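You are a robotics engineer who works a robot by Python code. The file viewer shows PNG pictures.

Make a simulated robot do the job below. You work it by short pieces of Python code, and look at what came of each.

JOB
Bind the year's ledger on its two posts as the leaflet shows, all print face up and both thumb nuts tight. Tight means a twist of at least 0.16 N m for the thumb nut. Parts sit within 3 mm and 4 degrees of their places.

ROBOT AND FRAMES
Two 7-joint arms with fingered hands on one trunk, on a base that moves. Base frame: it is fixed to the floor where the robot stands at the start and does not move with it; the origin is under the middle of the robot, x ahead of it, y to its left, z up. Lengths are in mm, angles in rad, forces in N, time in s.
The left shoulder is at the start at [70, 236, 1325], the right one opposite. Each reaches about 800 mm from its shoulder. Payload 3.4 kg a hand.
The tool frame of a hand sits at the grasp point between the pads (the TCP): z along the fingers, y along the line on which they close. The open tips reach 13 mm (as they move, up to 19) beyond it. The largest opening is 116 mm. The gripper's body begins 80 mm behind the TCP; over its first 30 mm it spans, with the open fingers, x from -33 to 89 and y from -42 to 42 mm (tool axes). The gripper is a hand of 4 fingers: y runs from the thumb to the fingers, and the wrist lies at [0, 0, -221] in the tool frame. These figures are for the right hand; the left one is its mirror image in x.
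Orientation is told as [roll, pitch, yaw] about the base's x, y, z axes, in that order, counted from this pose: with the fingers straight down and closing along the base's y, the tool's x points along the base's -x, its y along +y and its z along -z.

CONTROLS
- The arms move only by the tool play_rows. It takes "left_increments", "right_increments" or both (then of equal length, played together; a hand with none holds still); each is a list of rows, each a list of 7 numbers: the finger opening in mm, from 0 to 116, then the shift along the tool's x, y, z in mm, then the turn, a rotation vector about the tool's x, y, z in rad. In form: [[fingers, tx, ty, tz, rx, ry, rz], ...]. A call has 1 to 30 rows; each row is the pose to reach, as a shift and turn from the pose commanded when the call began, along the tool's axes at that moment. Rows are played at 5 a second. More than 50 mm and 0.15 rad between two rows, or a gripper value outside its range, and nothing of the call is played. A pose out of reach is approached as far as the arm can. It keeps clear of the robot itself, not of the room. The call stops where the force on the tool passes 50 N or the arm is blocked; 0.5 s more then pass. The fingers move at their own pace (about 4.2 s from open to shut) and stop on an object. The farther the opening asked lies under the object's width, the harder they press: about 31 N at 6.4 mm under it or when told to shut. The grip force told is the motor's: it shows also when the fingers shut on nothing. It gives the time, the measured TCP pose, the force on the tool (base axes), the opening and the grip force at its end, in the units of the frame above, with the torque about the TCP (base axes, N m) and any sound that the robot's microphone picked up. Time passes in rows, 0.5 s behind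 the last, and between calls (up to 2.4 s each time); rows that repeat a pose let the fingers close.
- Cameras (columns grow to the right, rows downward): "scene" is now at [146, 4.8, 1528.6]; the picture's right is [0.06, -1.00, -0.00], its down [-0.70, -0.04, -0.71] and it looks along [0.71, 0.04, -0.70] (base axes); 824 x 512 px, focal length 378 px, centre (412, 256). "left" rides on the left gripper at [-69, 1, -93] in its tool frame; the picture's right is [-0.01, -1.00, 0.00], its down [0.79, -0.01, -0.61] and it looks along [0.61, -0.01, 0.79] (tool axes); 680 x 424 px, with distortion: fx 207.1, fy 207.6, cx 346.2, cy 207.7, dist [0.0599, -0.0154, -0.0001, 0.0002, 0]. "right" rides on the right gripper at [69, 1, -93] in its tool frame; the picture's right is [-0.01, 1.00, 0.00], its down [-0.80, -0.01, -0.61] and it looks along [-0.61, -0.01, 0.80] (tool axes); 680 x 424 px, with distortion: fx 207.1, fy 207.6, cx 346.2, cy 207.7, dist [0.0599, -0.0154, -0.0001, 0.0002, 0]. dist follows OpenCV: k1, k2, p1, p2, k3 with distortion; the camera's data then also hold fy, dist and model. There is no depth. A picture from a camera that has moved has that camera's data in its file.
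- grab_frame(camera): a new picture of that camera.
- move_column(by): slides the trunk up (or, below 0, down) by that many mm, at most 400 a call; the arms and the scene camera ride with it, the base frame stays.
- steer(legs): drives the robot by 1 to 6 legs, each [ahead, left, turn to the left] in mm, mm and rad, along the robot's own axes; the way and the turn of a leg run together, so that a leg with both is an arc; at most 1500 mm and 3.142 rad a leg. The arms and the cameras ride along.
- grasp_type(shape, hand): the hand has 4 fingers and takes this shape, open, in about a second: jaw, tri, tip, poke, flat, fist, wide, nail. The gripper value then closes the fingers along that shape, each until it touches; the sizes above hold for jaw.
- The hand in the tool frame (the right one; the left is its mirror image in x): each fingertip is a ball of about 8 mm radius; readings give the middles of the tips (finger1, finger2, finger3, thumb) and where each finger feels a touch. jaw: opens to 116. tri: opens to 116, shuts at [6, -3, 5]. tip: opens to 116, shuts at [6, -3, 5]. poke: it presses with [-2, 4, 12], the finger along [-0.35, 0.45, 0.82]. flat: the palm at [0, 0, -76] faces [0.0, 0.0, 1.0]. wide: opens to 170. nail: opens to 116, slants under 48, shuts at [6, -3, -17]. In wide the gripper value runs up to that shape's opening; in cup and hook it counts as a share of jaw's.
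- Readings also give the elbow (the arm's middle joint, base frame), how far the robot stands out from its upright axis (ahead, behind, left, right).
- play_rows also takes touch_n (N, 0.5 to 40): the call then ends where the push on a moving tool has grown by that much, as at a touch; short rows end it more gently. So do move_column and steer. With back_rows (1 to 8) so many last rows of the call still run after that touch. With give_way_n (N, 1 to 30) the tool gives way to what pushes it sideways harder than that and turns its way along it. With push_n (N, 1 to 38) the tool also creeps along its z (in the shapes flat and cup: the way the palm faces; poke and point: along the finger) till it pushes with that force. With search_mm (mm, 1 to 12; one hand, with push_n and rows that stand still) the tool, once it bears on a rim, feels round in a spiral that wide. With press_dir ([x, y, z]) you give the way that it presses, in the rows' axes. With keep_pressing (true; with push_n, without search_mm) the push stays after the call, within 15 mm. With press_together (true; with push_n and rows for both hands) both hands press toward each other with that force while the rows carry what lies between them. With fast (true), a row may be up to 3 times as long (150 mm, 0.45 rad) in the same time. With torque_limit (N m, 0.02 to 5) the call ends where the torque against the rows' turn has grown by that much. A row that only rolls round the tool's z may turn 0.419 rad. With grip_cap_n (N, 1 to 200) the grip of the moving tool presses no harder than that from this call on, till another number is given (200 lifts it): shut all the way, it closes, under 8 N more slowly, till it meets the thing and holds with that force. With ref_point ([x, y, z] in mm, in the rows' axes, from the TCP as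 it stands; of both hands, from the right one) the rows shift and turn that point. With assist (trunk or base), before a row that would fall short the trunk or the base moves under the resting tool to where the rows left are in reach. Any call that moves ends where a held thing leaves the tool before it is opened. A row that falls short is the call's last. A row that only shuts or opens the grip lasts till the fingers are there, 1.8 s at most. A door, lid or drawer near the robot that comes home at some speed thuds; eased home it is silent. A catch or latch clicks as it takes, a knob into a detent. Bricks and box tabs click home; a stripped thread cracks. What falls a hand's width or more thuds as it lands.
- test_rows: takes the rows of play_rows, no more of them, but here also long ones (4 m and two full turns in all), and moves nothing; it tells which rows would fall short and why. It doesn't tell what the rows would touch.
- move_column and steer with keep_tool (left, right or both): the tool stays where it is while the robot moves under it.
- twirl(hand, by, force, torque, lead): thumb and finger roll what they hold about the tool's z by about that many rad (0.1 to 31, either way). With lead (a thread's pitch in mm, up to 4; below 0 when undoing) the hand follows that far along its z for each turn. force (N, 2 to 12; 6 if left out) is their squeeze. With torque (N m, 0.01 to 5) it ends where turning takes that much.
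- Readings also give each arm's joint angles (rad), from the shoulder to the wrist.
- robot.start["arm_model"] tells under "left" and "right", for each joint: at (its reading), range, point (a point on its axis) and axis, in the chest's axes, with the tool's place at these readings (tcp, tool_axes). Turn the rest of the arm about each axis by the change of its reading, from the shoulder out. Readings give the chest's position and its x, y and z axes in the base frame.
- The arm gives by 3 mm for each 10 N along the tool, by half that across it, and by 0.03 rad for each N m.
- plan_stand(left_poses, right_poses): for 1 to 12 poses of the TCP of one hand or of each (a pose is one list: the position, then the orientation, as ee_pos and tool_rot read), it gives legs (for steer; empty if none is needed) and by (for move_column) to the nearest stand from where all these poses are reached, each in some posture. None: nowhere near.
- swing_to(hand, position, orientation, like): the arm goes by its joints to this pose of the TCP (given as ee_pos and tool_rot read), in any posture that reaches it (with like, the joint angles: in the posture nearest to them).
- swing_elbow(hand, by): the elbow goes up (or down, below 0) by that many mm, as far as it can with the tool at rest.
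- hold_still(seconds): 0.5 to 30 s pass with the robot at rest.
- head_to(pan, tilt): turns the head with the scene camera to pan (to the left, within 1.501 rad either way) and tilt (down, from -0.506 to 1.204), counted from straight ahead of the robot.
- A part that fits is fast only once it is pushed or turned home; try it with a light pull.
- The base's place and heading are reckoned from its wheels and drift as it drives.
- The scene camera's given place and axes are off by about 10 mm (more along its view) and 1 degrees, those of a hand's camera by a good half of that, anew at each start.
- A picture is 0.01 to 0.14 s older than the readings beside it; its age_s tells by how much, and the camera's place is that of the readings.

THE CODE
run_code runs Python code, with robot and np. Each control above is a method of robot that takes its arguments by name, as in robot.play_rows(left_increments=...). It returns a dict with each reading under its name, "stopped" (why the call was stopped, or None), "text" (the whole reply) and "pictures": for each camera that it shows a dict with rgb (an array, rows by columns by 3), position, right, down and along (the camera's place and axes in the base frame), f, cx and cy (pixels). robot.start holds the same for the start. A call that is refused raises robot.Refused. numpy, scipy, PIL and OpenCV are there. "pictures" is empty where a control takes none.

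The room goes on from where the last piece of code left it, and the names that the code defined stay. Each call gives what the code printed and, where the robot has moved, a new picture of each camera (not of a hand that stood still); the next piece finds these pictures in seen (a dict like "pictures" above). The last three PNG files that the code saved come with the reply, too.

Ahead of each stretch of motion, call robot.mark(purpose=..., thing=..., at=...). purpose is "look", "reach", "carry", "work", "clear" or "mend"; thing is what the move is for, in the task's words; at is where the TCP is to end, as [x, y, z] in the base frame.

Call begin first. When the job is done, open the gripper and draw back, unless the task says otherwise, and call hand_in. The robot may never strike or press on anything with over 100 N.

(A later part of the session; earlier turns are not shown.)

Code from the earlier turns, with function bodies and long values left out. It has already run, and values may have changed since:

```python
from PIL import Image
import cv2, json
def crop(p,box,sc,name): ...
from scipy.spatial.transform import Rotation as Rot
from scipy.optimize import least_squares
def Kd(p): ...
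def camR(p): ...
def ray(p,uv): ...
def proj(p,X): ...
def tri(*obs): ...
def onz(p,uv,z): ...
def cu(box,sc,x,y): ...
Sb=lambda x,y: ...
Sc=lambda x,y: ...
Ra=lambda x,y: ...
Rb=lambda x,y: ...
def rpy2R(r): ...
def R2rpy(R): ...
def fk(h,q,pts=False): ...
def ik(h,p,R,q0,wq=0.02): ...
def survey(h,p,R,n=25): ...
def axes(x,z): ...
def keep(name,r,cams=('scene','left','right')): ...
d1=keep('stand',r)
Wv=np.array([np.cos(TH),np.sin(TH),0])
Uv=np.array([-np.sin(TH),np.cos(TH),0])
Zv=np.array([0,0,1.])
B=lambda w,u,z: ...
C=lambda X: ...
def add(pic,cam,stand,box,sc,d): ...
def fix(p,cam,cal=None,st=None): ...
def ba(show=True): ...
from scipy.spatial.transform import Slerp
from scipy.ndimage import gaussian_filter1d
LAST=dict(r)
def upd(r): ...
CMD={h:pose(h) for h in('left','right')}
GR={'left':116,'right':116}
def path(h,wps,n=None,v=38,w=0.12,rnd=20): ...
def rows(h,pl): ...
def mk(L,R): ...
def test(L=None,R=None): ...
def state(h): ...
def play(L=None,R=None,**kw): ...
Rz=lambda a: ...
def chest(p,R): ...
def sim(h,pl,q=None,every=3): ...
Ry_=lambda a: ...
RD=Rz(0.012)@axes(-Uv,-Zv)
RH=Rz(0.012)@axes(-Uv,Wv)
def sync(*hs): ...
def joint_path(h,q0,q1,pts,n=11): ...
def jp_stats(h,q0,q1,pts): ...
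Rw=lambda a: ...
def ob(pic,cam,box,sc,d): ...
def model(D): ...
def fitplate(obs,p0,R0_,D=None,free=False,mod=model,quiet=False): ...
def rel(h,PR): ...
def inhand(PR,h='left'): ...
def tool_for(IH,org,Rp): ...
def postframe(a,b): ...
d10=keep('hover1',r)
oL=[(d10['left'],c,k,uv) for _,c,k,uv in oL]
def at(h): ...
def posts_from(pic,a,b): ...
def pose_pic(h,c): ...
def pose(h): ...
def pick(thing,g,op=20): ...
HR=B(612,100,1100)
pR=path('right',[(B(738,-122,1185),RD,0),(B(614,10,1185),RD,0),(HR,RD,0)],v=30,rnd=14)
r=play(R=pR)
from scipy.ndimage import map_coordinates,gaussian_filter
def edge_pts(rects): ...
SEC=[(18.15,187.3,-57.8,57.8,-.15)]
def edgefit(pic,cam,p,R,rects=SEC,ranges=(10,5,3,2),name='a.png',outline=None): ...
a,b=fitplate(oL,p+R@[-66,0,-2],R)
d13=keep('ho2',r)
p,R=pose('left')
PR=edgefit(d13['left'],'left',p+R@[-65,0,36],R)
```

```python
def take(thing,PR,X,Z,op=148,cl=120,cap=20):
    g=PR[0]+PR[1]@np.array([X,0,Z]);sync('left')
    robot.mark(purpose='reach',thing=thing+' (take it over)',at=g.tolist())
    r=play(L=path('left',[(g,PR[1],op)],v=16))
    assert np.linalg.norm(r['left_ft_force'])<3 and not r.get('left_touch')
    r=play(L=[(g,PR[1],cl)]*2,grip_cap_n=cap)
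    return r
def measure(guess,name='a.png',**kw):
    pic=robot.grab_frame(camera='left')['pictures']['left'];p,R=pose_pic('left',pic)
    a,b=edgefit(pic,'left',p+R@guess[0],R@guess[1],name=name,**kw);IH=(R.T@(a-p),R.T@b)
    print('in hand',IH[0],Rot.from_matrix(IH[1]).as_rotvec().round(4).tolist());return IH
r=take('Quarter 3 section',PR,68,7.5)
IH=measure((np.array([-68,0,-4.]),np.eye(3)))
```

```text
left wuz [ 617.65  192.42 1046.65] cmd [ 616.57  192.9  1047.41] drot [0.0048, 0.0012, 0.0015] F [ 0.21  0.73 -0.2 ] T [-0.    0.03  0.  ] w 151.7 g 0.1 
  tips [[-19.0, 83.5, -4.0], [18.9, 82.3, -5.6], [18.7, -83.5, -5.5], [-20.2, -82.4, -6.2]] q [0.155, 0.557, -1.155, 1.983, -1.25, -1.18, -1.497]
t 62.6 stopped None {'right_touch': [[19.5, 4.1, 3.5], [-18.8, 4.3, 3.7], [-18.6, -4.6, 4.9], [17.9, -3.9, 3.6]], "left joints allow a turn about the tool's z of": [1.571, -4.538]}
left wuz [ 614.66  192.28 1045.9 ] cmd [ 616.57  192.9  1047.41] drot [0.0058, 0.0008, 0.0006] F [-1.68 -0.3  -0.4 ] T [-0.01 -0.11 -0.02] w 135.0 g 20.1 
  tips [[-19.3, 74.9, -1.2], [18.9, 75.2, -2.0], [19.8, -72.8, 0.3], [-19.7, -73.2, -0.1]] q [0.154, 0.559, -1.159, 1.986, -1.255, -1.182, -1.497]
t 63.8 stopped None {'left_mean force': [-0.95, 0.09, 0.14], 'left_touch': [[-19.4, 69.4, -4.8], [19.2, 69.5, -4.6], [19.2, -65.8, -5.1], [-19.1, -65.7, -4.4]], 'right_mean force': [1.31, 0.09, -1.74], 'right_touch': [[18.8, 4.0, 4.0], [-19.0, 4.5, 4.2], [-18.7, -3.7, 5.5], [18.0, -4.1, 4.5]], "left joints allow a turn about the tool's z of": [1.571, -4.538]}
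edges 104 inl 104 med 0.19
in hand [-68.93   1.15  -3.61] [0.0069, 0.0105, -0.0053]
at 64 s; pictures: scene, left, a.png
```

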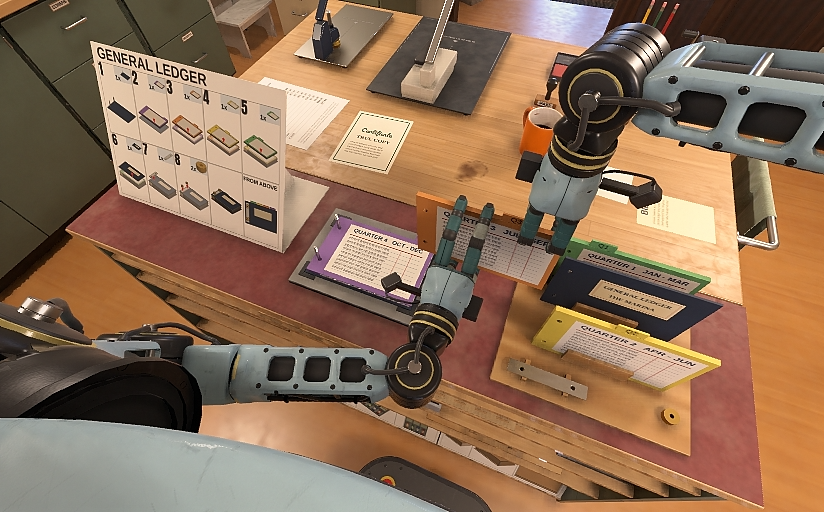

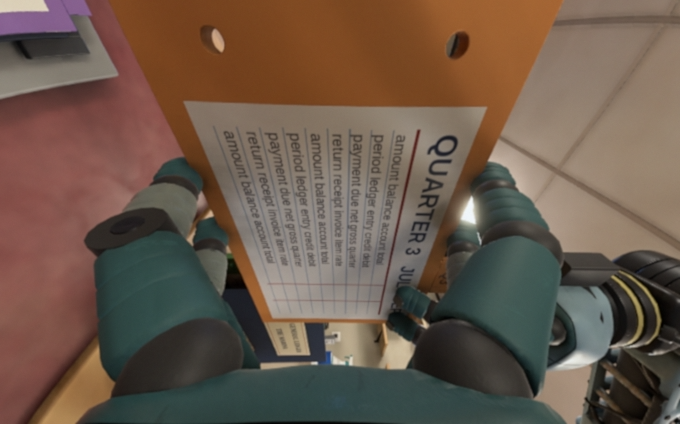

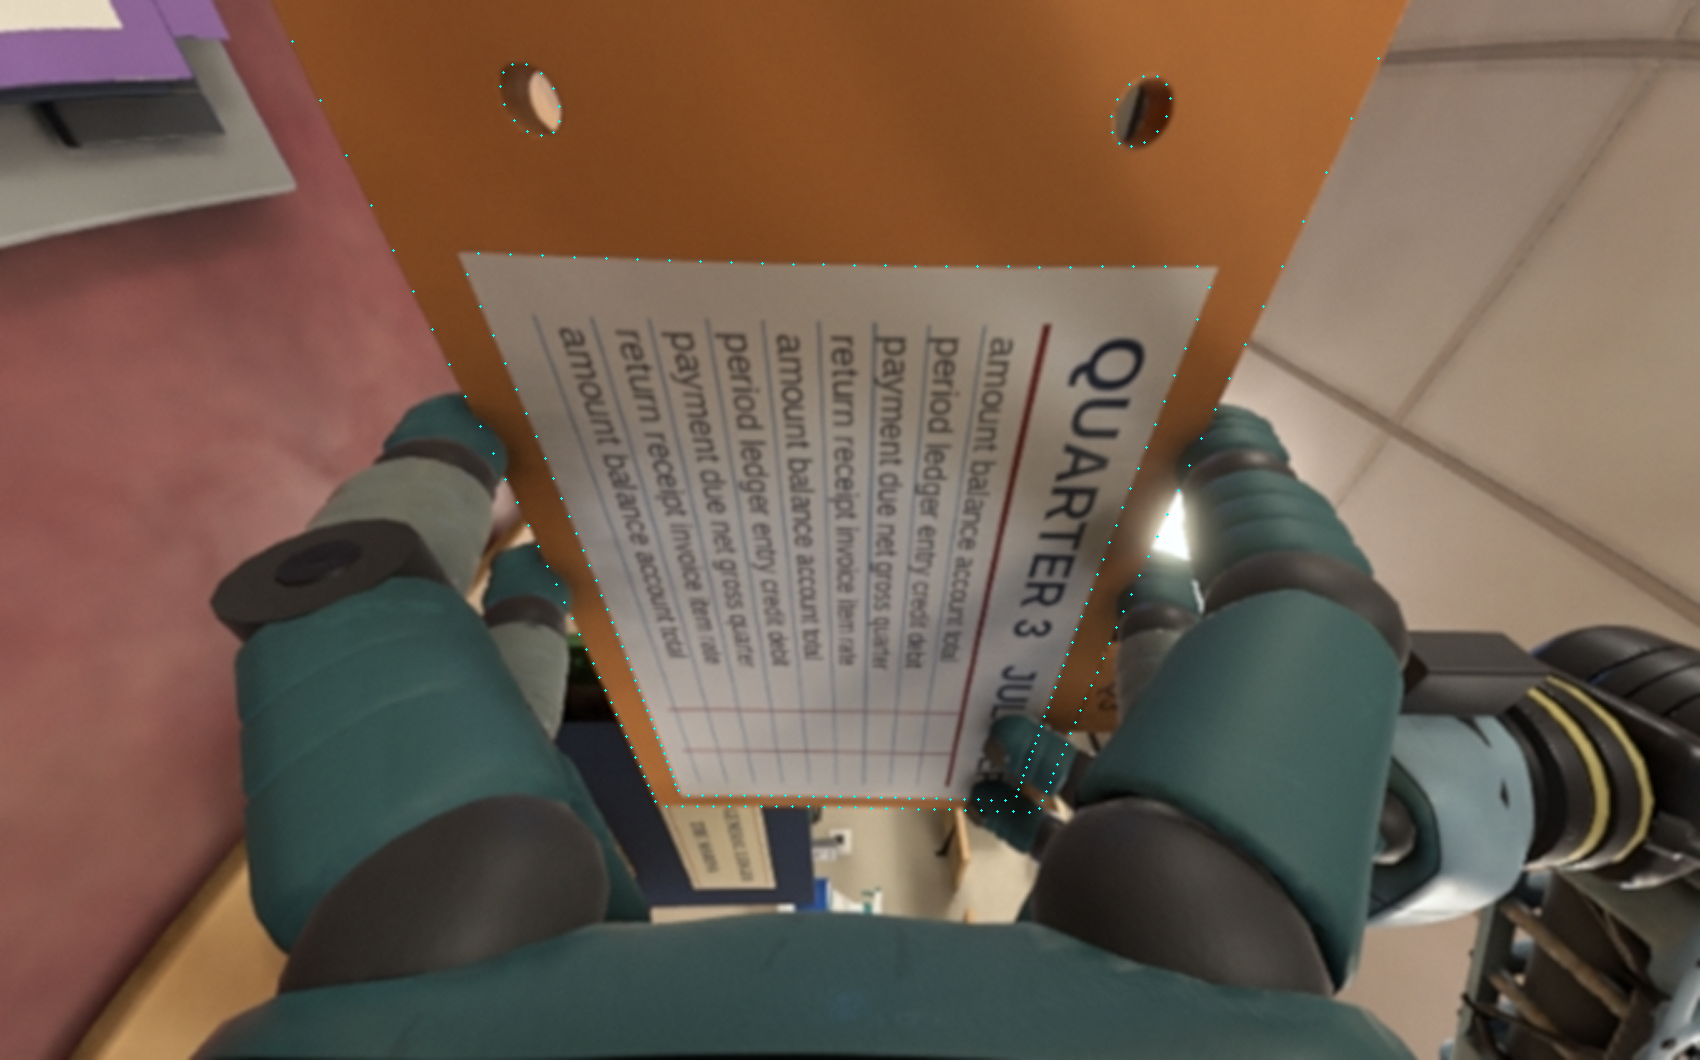

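```python
PM,PRt=postframe(B(564.8,454.5,944.7),B(644.8,455.5,944.7))
def pass_on(thing,nxt,Rn=None,h=16,op=21):
    Rn=RD if Rn is None else Rn
    p,R=CMD['right'];GR['right']=op
    pR=[(p,R,op)]+path('right',[(p+Zv*52,R,op),(p+Zv*52-Uv*90,R,op),(nxt,Rn,op)],v=28,rnd=10)
    hv,Rh=tool_for(IH,PM+Zv*h,PRt);gl=GR['left'];p,R=CMD['left']
    mid=Slerp([0,1],Rot.from_matrix([R,Rh]));pm=(p+hv)/2;pm[2]=1045
    pL=[(p,R,gl)]*4+path('left',[(pm,mid(.5).as_matrix(),gl),(hv+Zv*28,Rh,gl),(hv,Rh,gl)],v=24,w=0.12,rnd=12)
    t=robot.test_rows(**mk(pL,pR))['text'];assert 'short' not in t,t
    robot.mark(purpose='carry',thing=thing,at=hv.tolist())
    return play(pL,pR)
gY=B(566.4,-129,1010)
r=pass_on('Quarter 3 section',gY+Zv*70)
IH=measure(IH)
def holes():
    p,R=pose('left');print('holes',[C(p+R@(IH[0]+IH[1]@np.array(k,float))) for k in((0,40,0),(0,-40,0),(195,0,0))])
holes()
```

```text
left wuz [606.28 384.71 954.9 ] cmd [606.43 386.12 956.37] drot [-0.0017, -0.0004, -0.0024] F [ 0.01 -0.1  -0.4 ] T [0.04 0.03 0.03] w 135.2 g 20.2 
  tips [[-19.3, 74.9, -1.2], [18.9, 75.2, -2.0], [18.9, -73.8, 0.1], [-19.7, -73.2, -0.1]] q [0.536, 0.82, -0.684, 1.749, 0.944, -1.682, -2.546]
right wuz [ 565.13 -128.93 1079.28] cmd [ 566.4 -129.  1080. ] drot [0.0003, 0.0045, -0.0018] F [ 0.02 -0.2  -0.5 ] T [ 0.   -0.01  0.02] w 20.7 g 0.1 
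  tips [[19.4, 17.9, 4.1], [-19.7, 18.8, 5.5], [-19.1, -18.4, 5.1], [17.2, -18.8, 5.2]] q [1.922, 1.066, -2.037, 2.066, -1.497, 1.356, 0.942]
t 69.3 stopped None {'left_touch': [[-18.9, 68.0, -6.0], [18.5, 68.2, -5.9], [18.2, -67.2, -5.4], [-19.1, -67.4, -4.6]], "left joints allow a turn about the tool's z of": [0.524, -5.934], "right joints allow a turn about the tool's z of": [2.094, -3.84]}
edges 120 inl 117 med 0.19
in hand [-68.94   0.85  -4.07] [0.0061, -0.0004, -0.0046]
holes [array([565.12, 453.23, 959.58]), array([645.12, 453.99, 959.57]), array([606.97, 258.63, 957.78])]
at 69 s; pictures: scene, right, left, a.png
```

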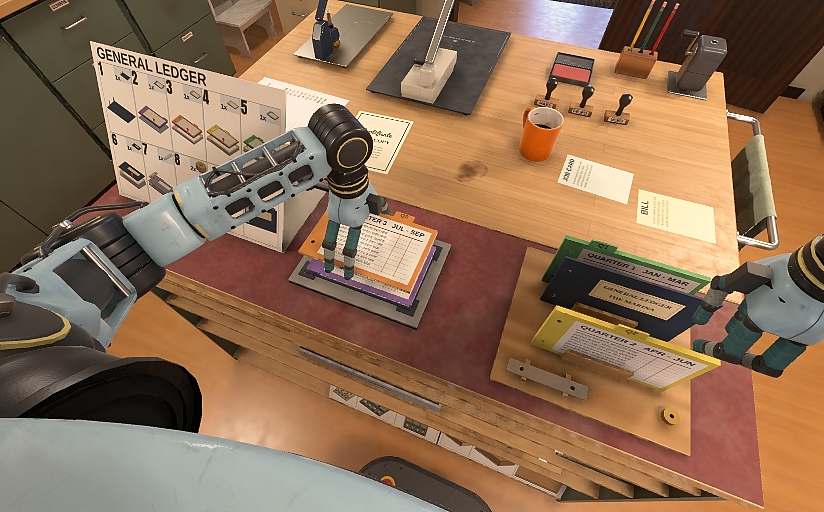

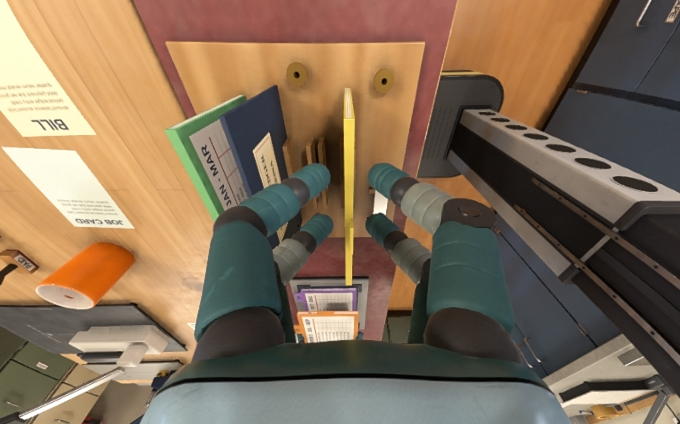

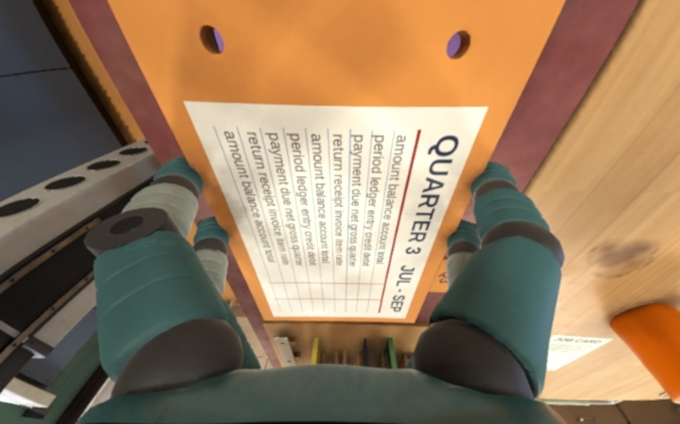

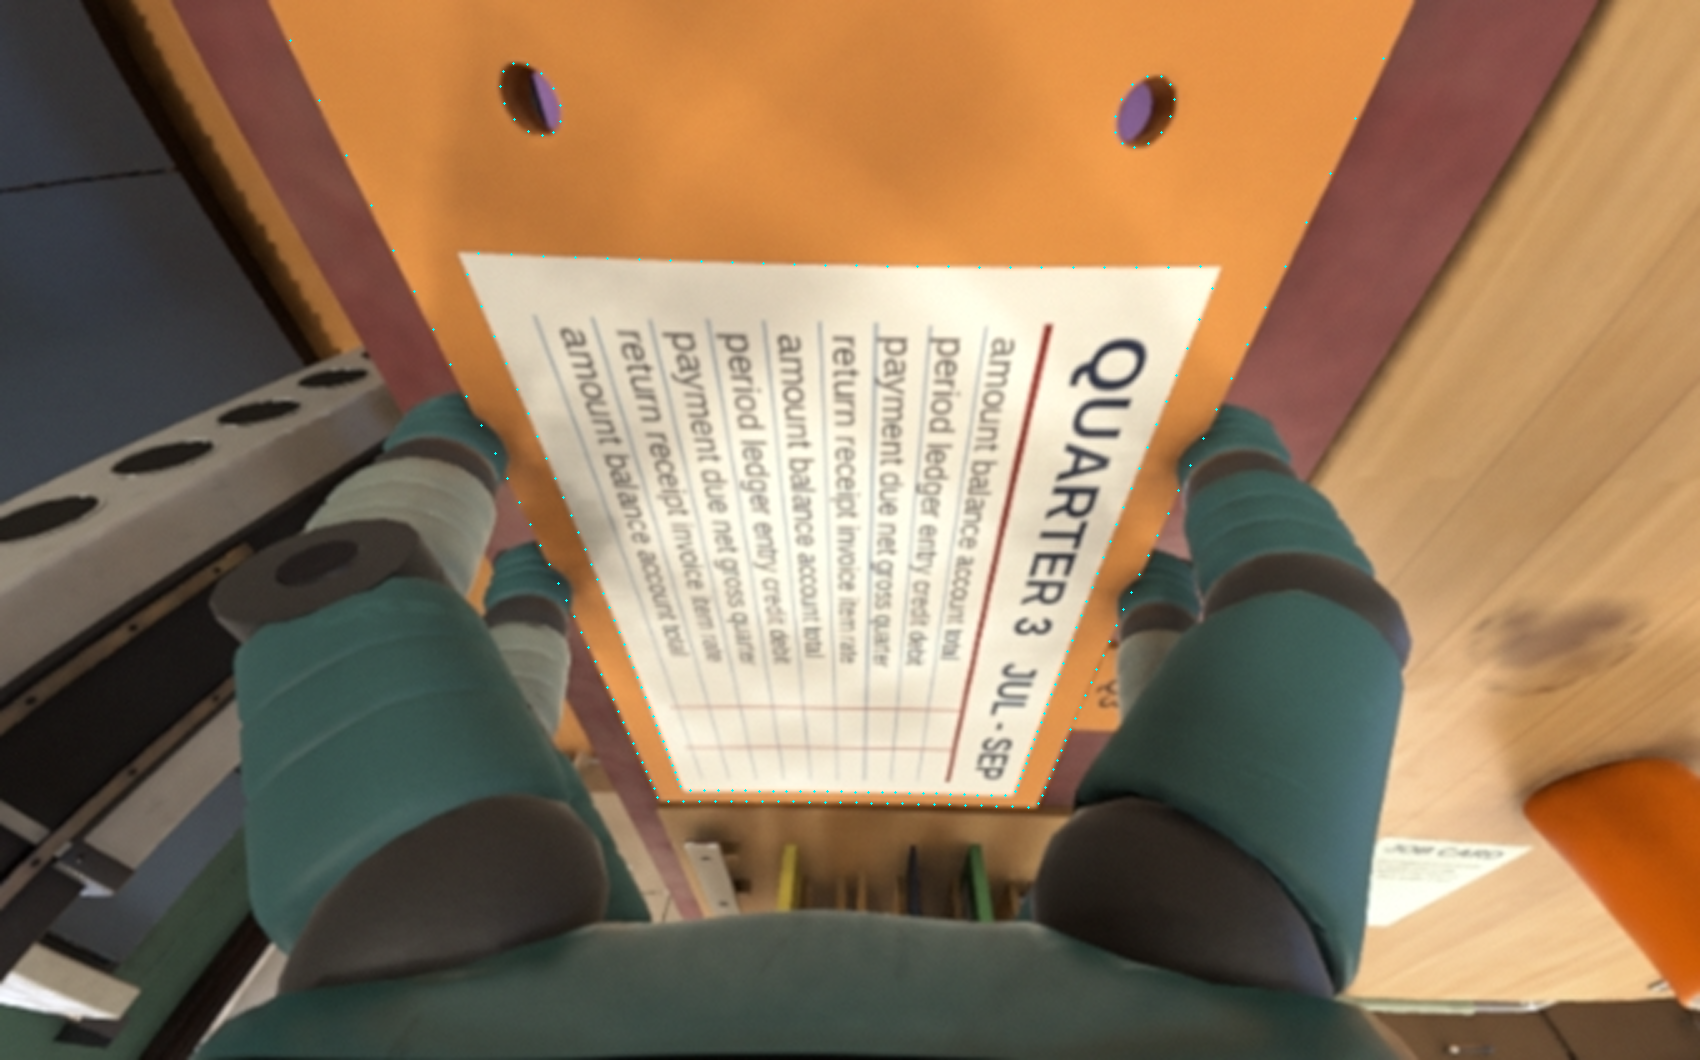

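```python
def thread(thing,hend,th=7.6,tn=3.5):
    sync('left')
    hs=[th+4,th+1.5,th-.5,th-2.5,th-4.5,th-7.5]
    while hs[-1]-5>hend+3: hs.append(hs[-1]-5)
    hs+=[(hs[-1]+hend+2)/2,hend+2,hend] if hs[-1]-hend>6.5 else [hend+2,hend]
    robot.mark(purpose='carry',thing=thing,at=at(hend)[0].tolist())
    return play(L=[at(h) for h in hs],touch_n=tn)
r=thread('Quarter 3 section',-32.7)
IH=measure(IH);holes()
```

```text
left wuz [605.51 386.15 909.51] cmd [606.17 386.07 907.96] drot [-0.0025, 0.0008, -0.0036] F [-0.17  1.39  0.7 ] T [-0.17  0.07  0.03] w 135.6 g 20.1 
  tips [[-19.2, 72.5, -0.1], [19.5, 73.3, 0.3], [19.1, -73.7, -0.2], [-19.3, -74.1, 0.1]] q [0.489, 0.789, -0.723, 1.655, 0.901, -1.564, -2.585]
t 72.6 stopped None {'left_touch': [[-19.8, 66.9, -3.4], [19.4, 66.9, -2.2], [19.1, -67.5, -3.0], [-18.6, -66.8, -3.4]], "left joints allow a turn about the tool's z of": [0.524, -5.236]}
edges 120 inl 120 med 0.19
in hand [-69.16   0.13  -2.39] [0.0109, -0.0047, -0.007]
holes [array([565.11, 454.86, 911.52]), array([645.1 , 455.76, 911.86]), array([607.3 , 260.33, 911.36])]
at 73 s; pictures: scene, left, a.png
```

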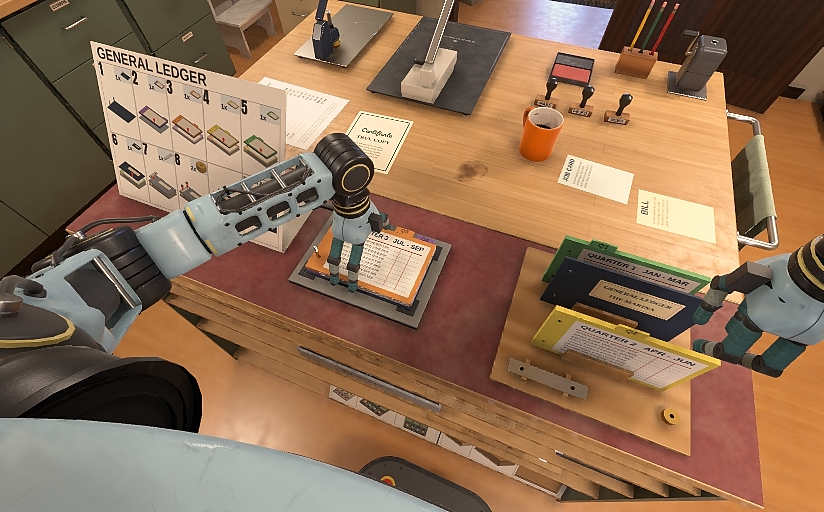

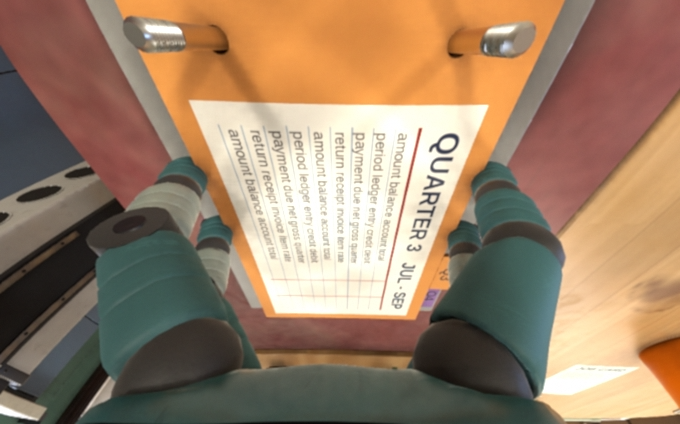

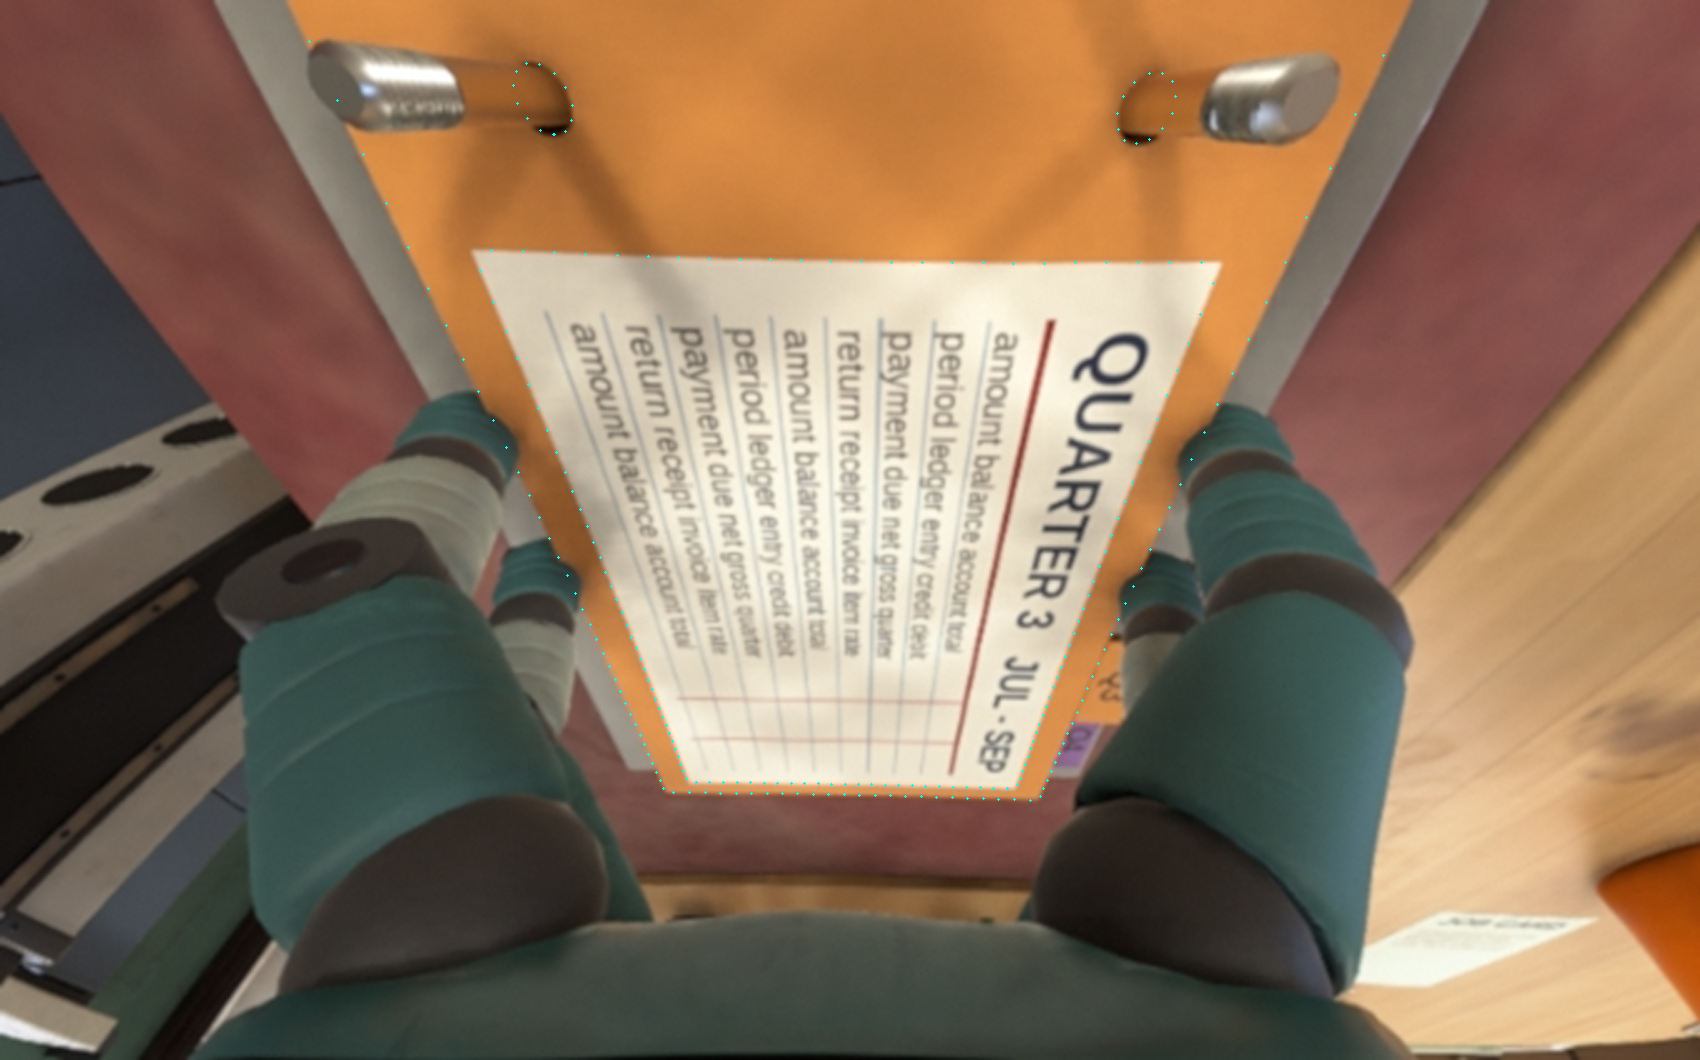

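```python
def release_and_next(thing,nxt,lpre,g,op=20,opl=150,Rg=None):
    Rg=RD if Rg is None else Rg
    sync('right')
    p,R=CMD['left'];GR['left']=opl;mid=Slerp([0,1],Rot.from_matrix([R,RH]));pm=(p+lpre)/2+Wv*10;pm[2]=1025
    pL=[(p,R,opl)]+path('left',[(p+Zv*50,R,opl),(pm,mid(.5).as_matrix(),opl),(lpre,RH,opl)],v=32,w=0.125,rnd=12)
    pR=path('right',[(g+Zv*45,Rg,op),(g,Rg,op)],v=16,rnd=5);pR=[(*CMD['right'],GR['right'])]*(len(pL)-len(pR))+pR
    t=robot.test_rows(**mk(pL,pR))['text'];assert 'short' not in t,t
    robot.mark(purpose='clear',thing=thing,at=lpre.tolist())
    r=play(pL,pR)
    assert np.linalg.norm(r['right_ft_force'])<3 and not r.get('right_touch')
    robot.mark(purpose='reach',thing=nxt,at=g.tolist())
    return play(R=[(g,Rg,0)]*2)
r=release_and_next('Quarter 3 section','Quarter 2 section',B(572,222,1046),gY)
pR=path('right',[(B(566.4,-125,1085),RD,0),(B(606,-70,1100),RD,0),(HR,RD,0)],v=28,rnd=10)
test(None,pR);print([C(p).round().tolist() for p,_,_ in pR])
pf=fix(d1['right'],'right');ps=fix(d1['scene'],'scene')
print('divider top',C(tri((pf,cu((290,25),6,420,450)),(ps,cu((430,270),6,803,862)))[0]))
for nm,a,b in[('Q2',(607,567),(790,561)),('Q1',(735,1047),(879,1042))]: print(nm,C(onz(pf,cu((290,25),6,*a),1023)),C(onz(pf,cu((290,25),6,*b),1023)))
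```

```text
left wuz [ 572.38  221.77 1045.86] cmd [ 572.  222. 1046.] drot [0.0046, -0.0014, -0.0014] F [ 0.66  0.38 -0.5 ] T [-0.02  0.02  0.02] w 149.8 g 0.0 
  tips [[-19.4, 83.2, -6.7], [18.5, 83.9, -5.7], [18.8, -83.1, -6.0], [-19.1, -82.7, -5.8]] q [-0.002, 0.681, -1.124, 2.128, -1.328, -1.204, -1.494]
right wuz [ 568.02 -127.98 1011.7 ] cmd [ 566.4 -129.  1010. ] drot [0.0023, -0.005, -0.0003] F [ 0.44  0.56 -0.4 ] T [-0.01 -0.01  0.  ] w 20.7 g 0.0 
  tips [[19.4, 17.9, 4.1], [-19.7, 18.8, 5.5], [-19.1, -18.4, 5.1], [17.2, -18.8, 5.2]] q [1.791, 1.014, -2.122, 2.011, -1.625, 1.189, 0.965]
t 78.0 stopped None {"left joints allow a turn about the tool's z of": [1.571, -4.538], "right joints allow a turn about the tool's z of": [1.92, -3.84]}
right wuz [ 568.17 -128.7  1010.16] cmd [ 566.4 -129.  1010. ] drot [0.002, -0.0023, -0.0018] F [-0.3  -0.04 -0.4 ] T [-0.05  0.04  0.03] w 2.3 g 31.8 
  tips [[19.5, 10.2, 3.4], [-19.6, 9.9, 3.5], [-18.7, -7.1, 4.5], [18.3, -7.2, 4.6]] q [1.791, 1.012, -2.122, 2.011, -1.625, 1.189, 0.963]
t 79.6 stopped None {'left_mean force': [0.05, -0.04, 0.04], 'right_mean force': [-0.11, 0.2, -0.08], 'right_touch': [[18.3, 6.0, 4.1], [-19.3, 6.2, 4.1], [-19.0, -2.0, 3.3], [18.1, -1.8, 4.1]], "right joints allow a turn about the tool's z of": [1.92, -3.84]}
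every row is in reach
right fingertips at the last pose, as now bent (base frame): [[608.0, 8.0, 1097.0], [613.0, 46.0, 1097.0], [629.0, 44.0, 1097.0], [625.0, 7.0, 1097.0]]
[[566.0, -128.0, 1020.0], [566.0, -127.0, 1039.0], [566.0, -126.0, 1065.0], [571.0, -119.0, 1085.0], [584.0, -100.0, 1092.0], [598.0, -80.0, 1097.0], [606.0, -57.0, 1100.0], [607.0, -32.0, 1100.0], [608.0, -6.0, 1100.0], [609.0, 19.0, 1100.0], [610.0, 45.0, 1100.0], [611.0, 71.0, 1100.0], [612.0, 90.0, 1100.0], [612.0, 100.0, 1100.0]]
divider top [ 557.16 -105.28  921.81]
Q2 [ 561.66  -69.67 1023.  ] [ 561.3   -30.23 1023.  ]
Q1 [ 690.63  -17.21 1023.  ] [ 689.46   22.48 1023.  ]
at 80 s; pictures: scene, right, left
```

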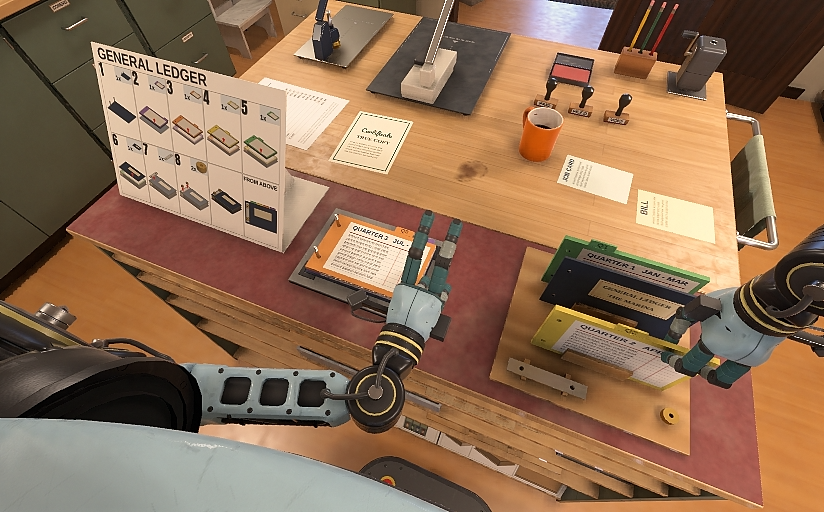

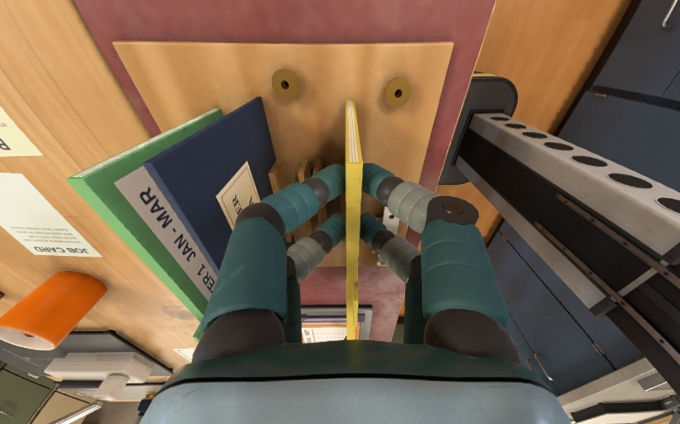

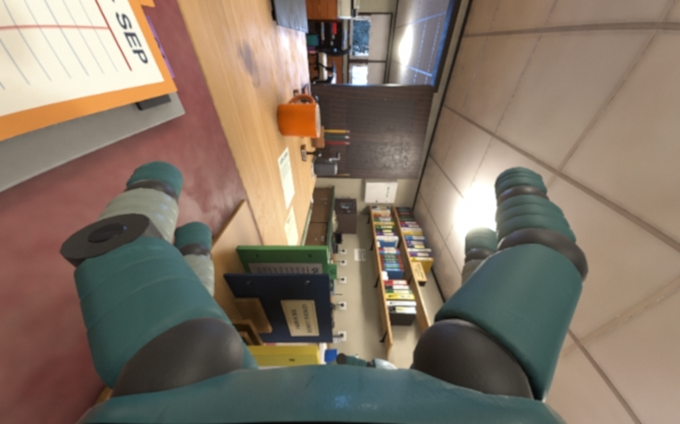

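```python
robot.mark(purpose='carry',thing='Quarter 2 section',at=HR.tolist())
r=play(R=pR)
def predict(x=161,top=54,th=7.6):
    p,R=pose('right');y=np.mean(np.array(LAST['right_touch'])[:,1])
    return p+R@np.array([-x,y+th/2,top]),R@np.array([[1,0,0],[0,0,1],[0,-1,0.]]).T
d14=keep('ho3',r)
PR=edgefit(d14['left'],'left',*predict());print(rel('left',PR),rel('left',predict()))
```

```text
right wuz [ 613.57  100.98 1100.82] cmd [ 612.  100. 1100.] drot [-0.0045, -0.0028, -0.0021] F [-0.61  0.03 -1.6 ] T [-0.12 -0.   -0.03] w 2.8 g 31.3 
  tips [[19.5, 10.2, 3.4], [-19.6, 9.9, 3.5], [-18.7, -7.1, 4.5], [18.3, -7.2, 4.6]] q [1.824, 0.257, -1.874, 1.548, -1.321, 1.346, 1.215]
t 82.9 stopped None {'right_touch': [[19.4, 6.3, 3.4], [-19.5, 6.1, 4.4], [-18.9, -2.3, 3.9], [17.8, -1.7, 3.6]], "right joints allow a turn about the tool's z of": [2.094, -4.189]}
edges 107 inl 107 med 0.01
(array([-35.68,   2.88,  37.96]), [0.0215, 0.0087, -0.0178]) (array([-37.46,   0.46,  34.24]), [0.0015, 0.0005, -0.0053])
at 83 s; pictures: scene, right, a.png
```

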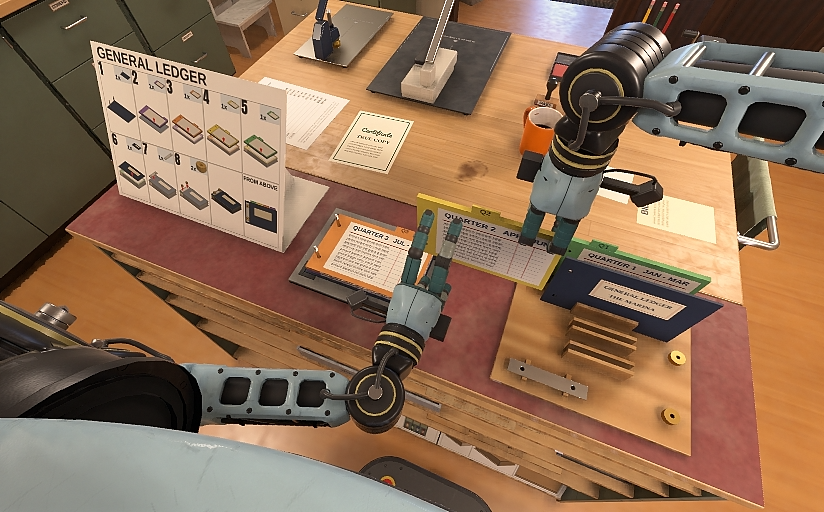

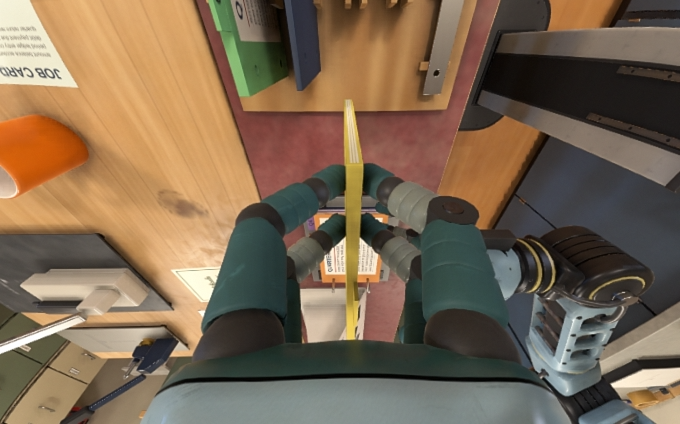

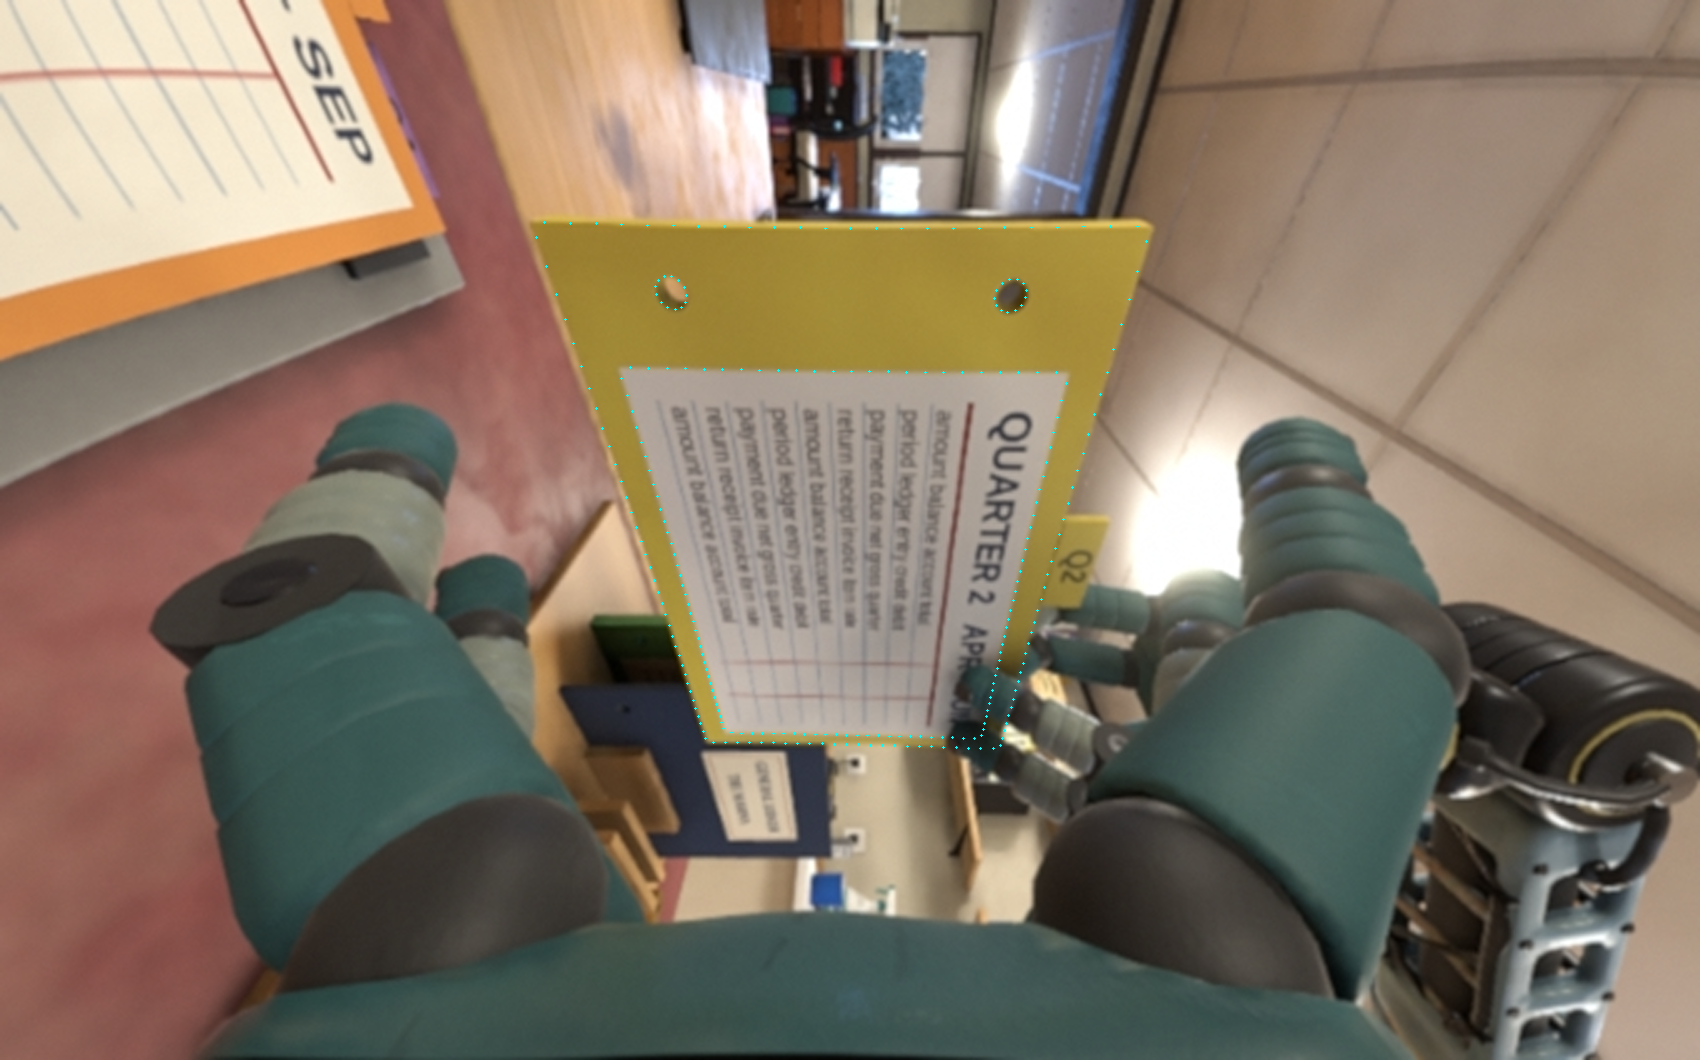

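```python
def onplate(pic,cam,uv,PR):
    o,v=ray(fix(pic,cam),uv);n=PR[1][:,2];return PR[1].T@(o+v*((PR[0]-o)@n)/(v@n)-PR[0])
print('tab',onplate(d14['left'],'left',(1109/2.5,516/2.5),PR))
ps=fix(d14['scene'],'scene');print('camera corner',C(onz(ps,(345,299),1062)),C(onz(ps,(350,306),1035)),C(pose('left')[0]))
print('leaflet foot',C(onz(ps,cu((270,170),7,95,582),883)),C(onz(ps,cu((270,170),7,414,122),883)))
r=take('Quarter 2 section',PR,32,8,cap=24)
IH=measure((np.array([-33,0,-4.]),np.eye(3)))
```

```text
tab [ 63.13 -80.41  -0.  ]
camera corner [ 446.97  310.79 1062.  ] [ 450.69  309.7  1035.  ] [ 572.41  223.87 1046.48]
leaflet foot [560.38 540.29 883.  ] [750.73 544.64 883.  ]
left wuz [ 617.23  225.7  1044.79] cmd [ 618.04  227.96 1044.43] drot [0.002, -0.0006, -0.0018] F [-0.45 -0.46 -0.5 ] T [-0.02 -0.   -0.03] w 148.3 g 0.1 
  tips [[-19.4, 83.2, -6.7], [19.3, 82.1, -6.3], [18.8, -83.1, -6.0], [-18.6, -81.7, -5.7]] q [0.084, 0.646, -1.07, 2.025, -1.274, -1.117, -1.447]
t 85.5 stopped None {'right_touch': [[18.7, 6.0, 3.7], [-18.8, 6.3, 3.3], [-19.1, -1.6, 4.3], [18.0, -1.8, 3.9]], "left joints allow a turn about the tool's z of": [1.571, -4.538]}
left wuz [ 616.81  225.97 1045.18] cmd [ 618.04  227.96 1044.43] drot [0.003, -0.0025, -0.0026] F [-1.49 -0.18  0.8 ] T [-0.   -0.06 -0.06] w 135.9 g 24.7 
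  tips [[-18.9, 75.3, -0.1], [19.2, 75.0, -1.4], [18.7, -73.9, -0.4], [-19.7, -74.1, -0.7]] q [0.082, 0.648, -1.07, 2.026, -1.276, -1.117, -1.445]
t 86.4 stopped None {'left_mean force': [-0.83, 0.02, 0.05], 'left_touch': [[-18.6, 67.6, -5.7], [19.1, 68.1, -5.8], [19.5, -66.6, -5.6], [-19.2, -66.3, -4.7]], 'right_mean force': [0.85, -0.7, -1.42], 'right_touch': [[18.8, 6.2, 4.6], [-18.1, 5.1, 4.0], [-18.4, -3.7, 3.5], [17.5, -2.2, 4.2]], "left joints allow a turn about the tool's z of": [1.571, -4.538]}
edges 103 inl 103 med 0.01
in hand [-33.84  -0.07  -3.73] [-0.0043, 0.0161, -0.0013]
at 86 s; pictures: scene, left, a.png
```

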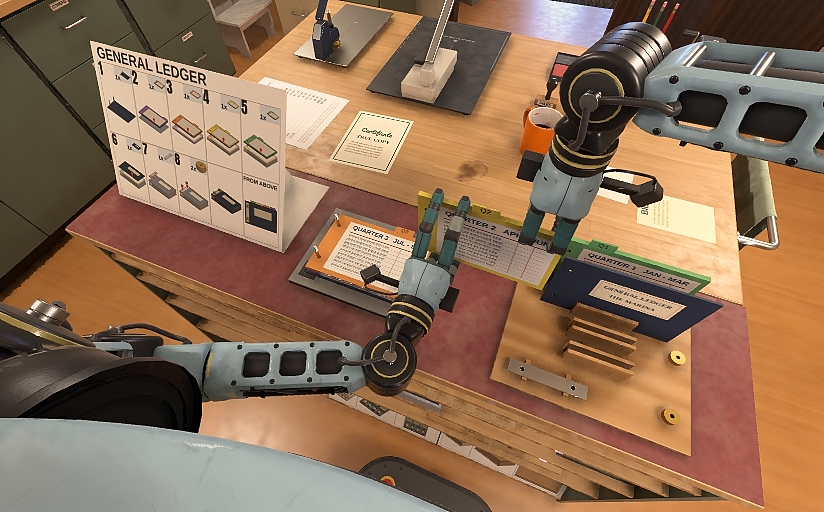

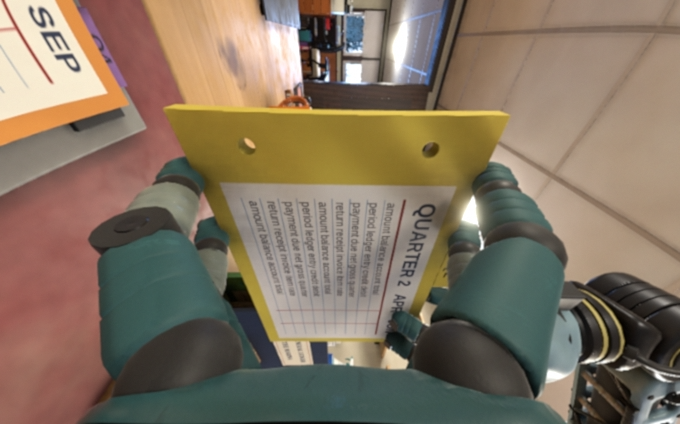

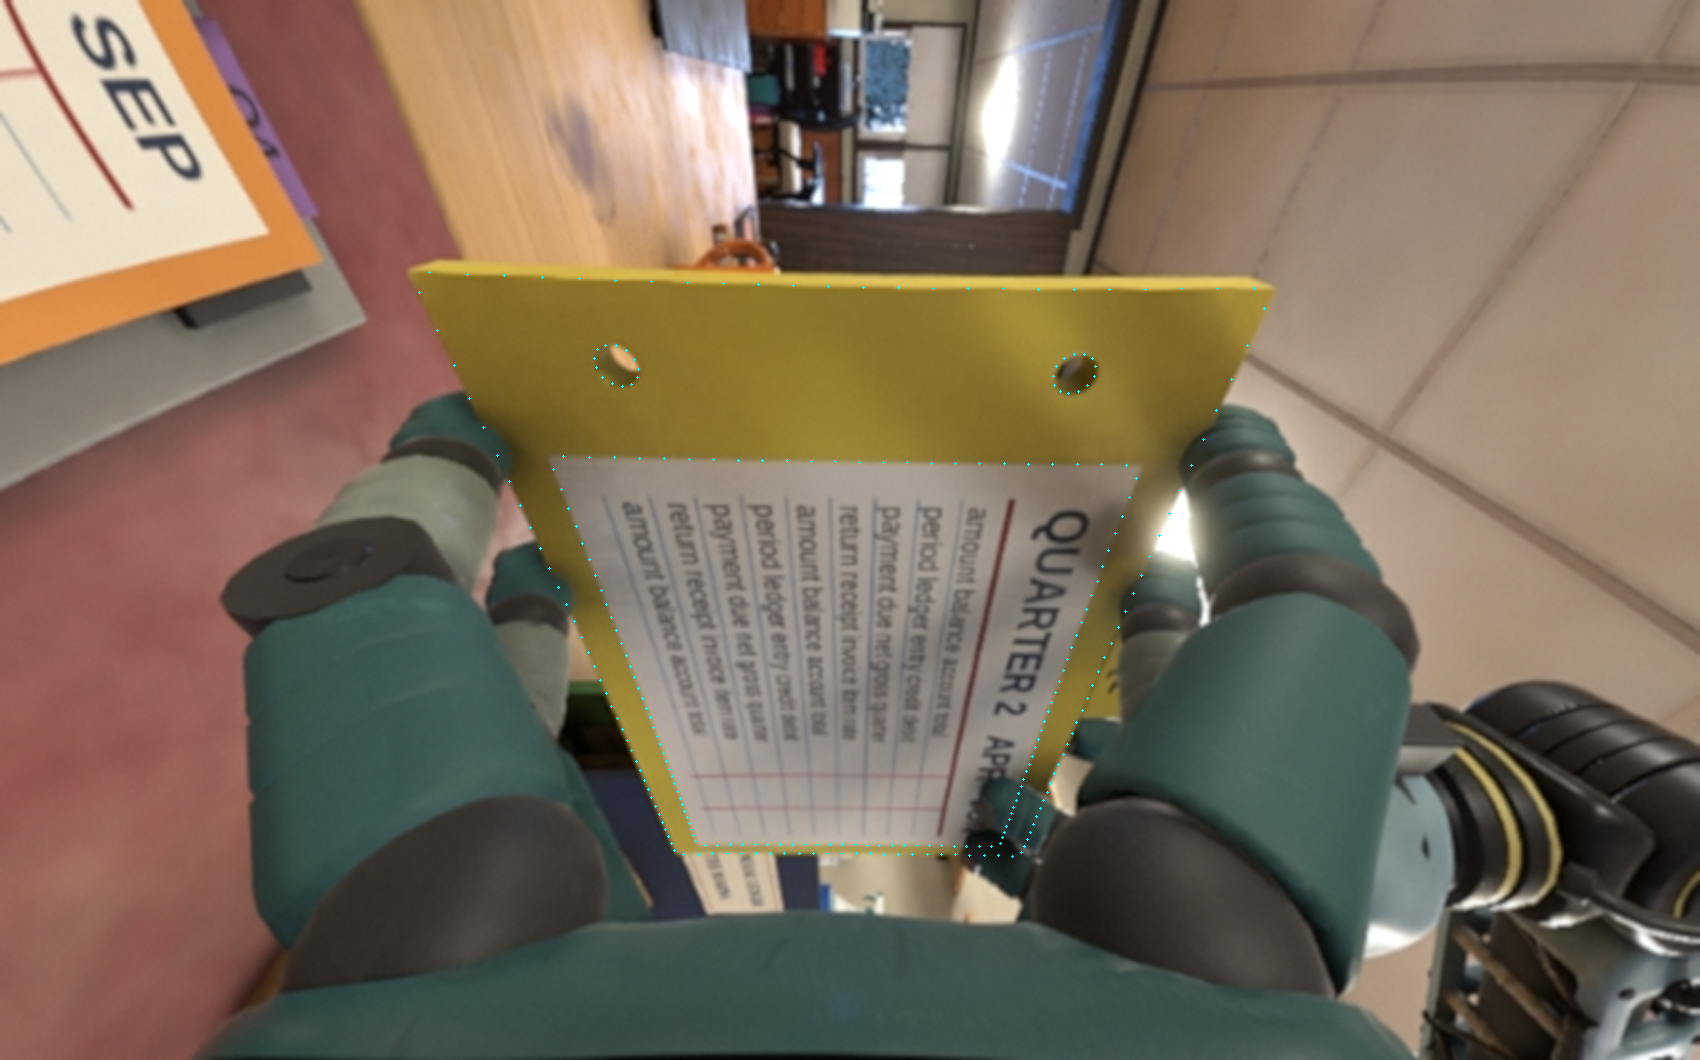

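```python
PM,PRt=postframe(B(564.9,454.7,944.7),B(644.9,455.7,944.7))
gG=B(695,-120,1010)
r=pass_on('Quarter 2 section',gG+Zv*70,h=17,op=19)
IH=measure(IH);holes()
```

```text
left wuz [605.64 419.58 957.75] cmd [605.23 421.42 957.43] drot [0.0058, 0.0047, -0.0016] F [ 0.58  0.17 -0.7 ] T [0.1  0.02 0.  ] w 136.6 g 24.0 
  tips [[-18.3, 74.7, -1.4], [19.2, 75.0, -1.4], [18.8, -73.5, -0.6], [-19.1, -73.5, -0.5]] q [0.546, 0.925, -0.707, 1.745, 1.009, -1.621, -2.58]
right wuz [ 695.56 -120.04 1082.62] cmd [ 695. -120. 1080.] drot [0.0014, -0.0029, -0.0013] F [-0.04 -0.51 -0.1 ] T [-0.03 -0.    0.  ] w 20.1 g 0.0 
  tips [[19.1, 18.9, 4.9], [-19.3, 18.4, 5.2], [-19.6, -17.9, 4.9], [17.8, -18.0, 3.4]] q [1.777, 0.709, -1.936, 1.429, -1.384, 1.361, 0.661]
t 91.8 stopped None {'left_touch': [[-19.0, 68.0, -5.9], [19.1, 67.3, -6.2], [18.9, -66.7, -4.5], [-18.6, -67.4, -5.0]], "left joints allow a turn about the tool's z of": [0.349, -6.109], "right joints allow a turn about the tool's z of": [2.443, -3.665]}
edges 120 inl 120 med 0.02
in hand [-33.89   0.62  -4.45] [-0.0078, -0.0106, -0.0004]
holes [array([564.7 , 452.95, 963.27]), array([644.7 , 453.76, 962.56]), array([606.62, 258.46, 956.69])]
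at 92 s; pictures: scene, right, left, a.png
```

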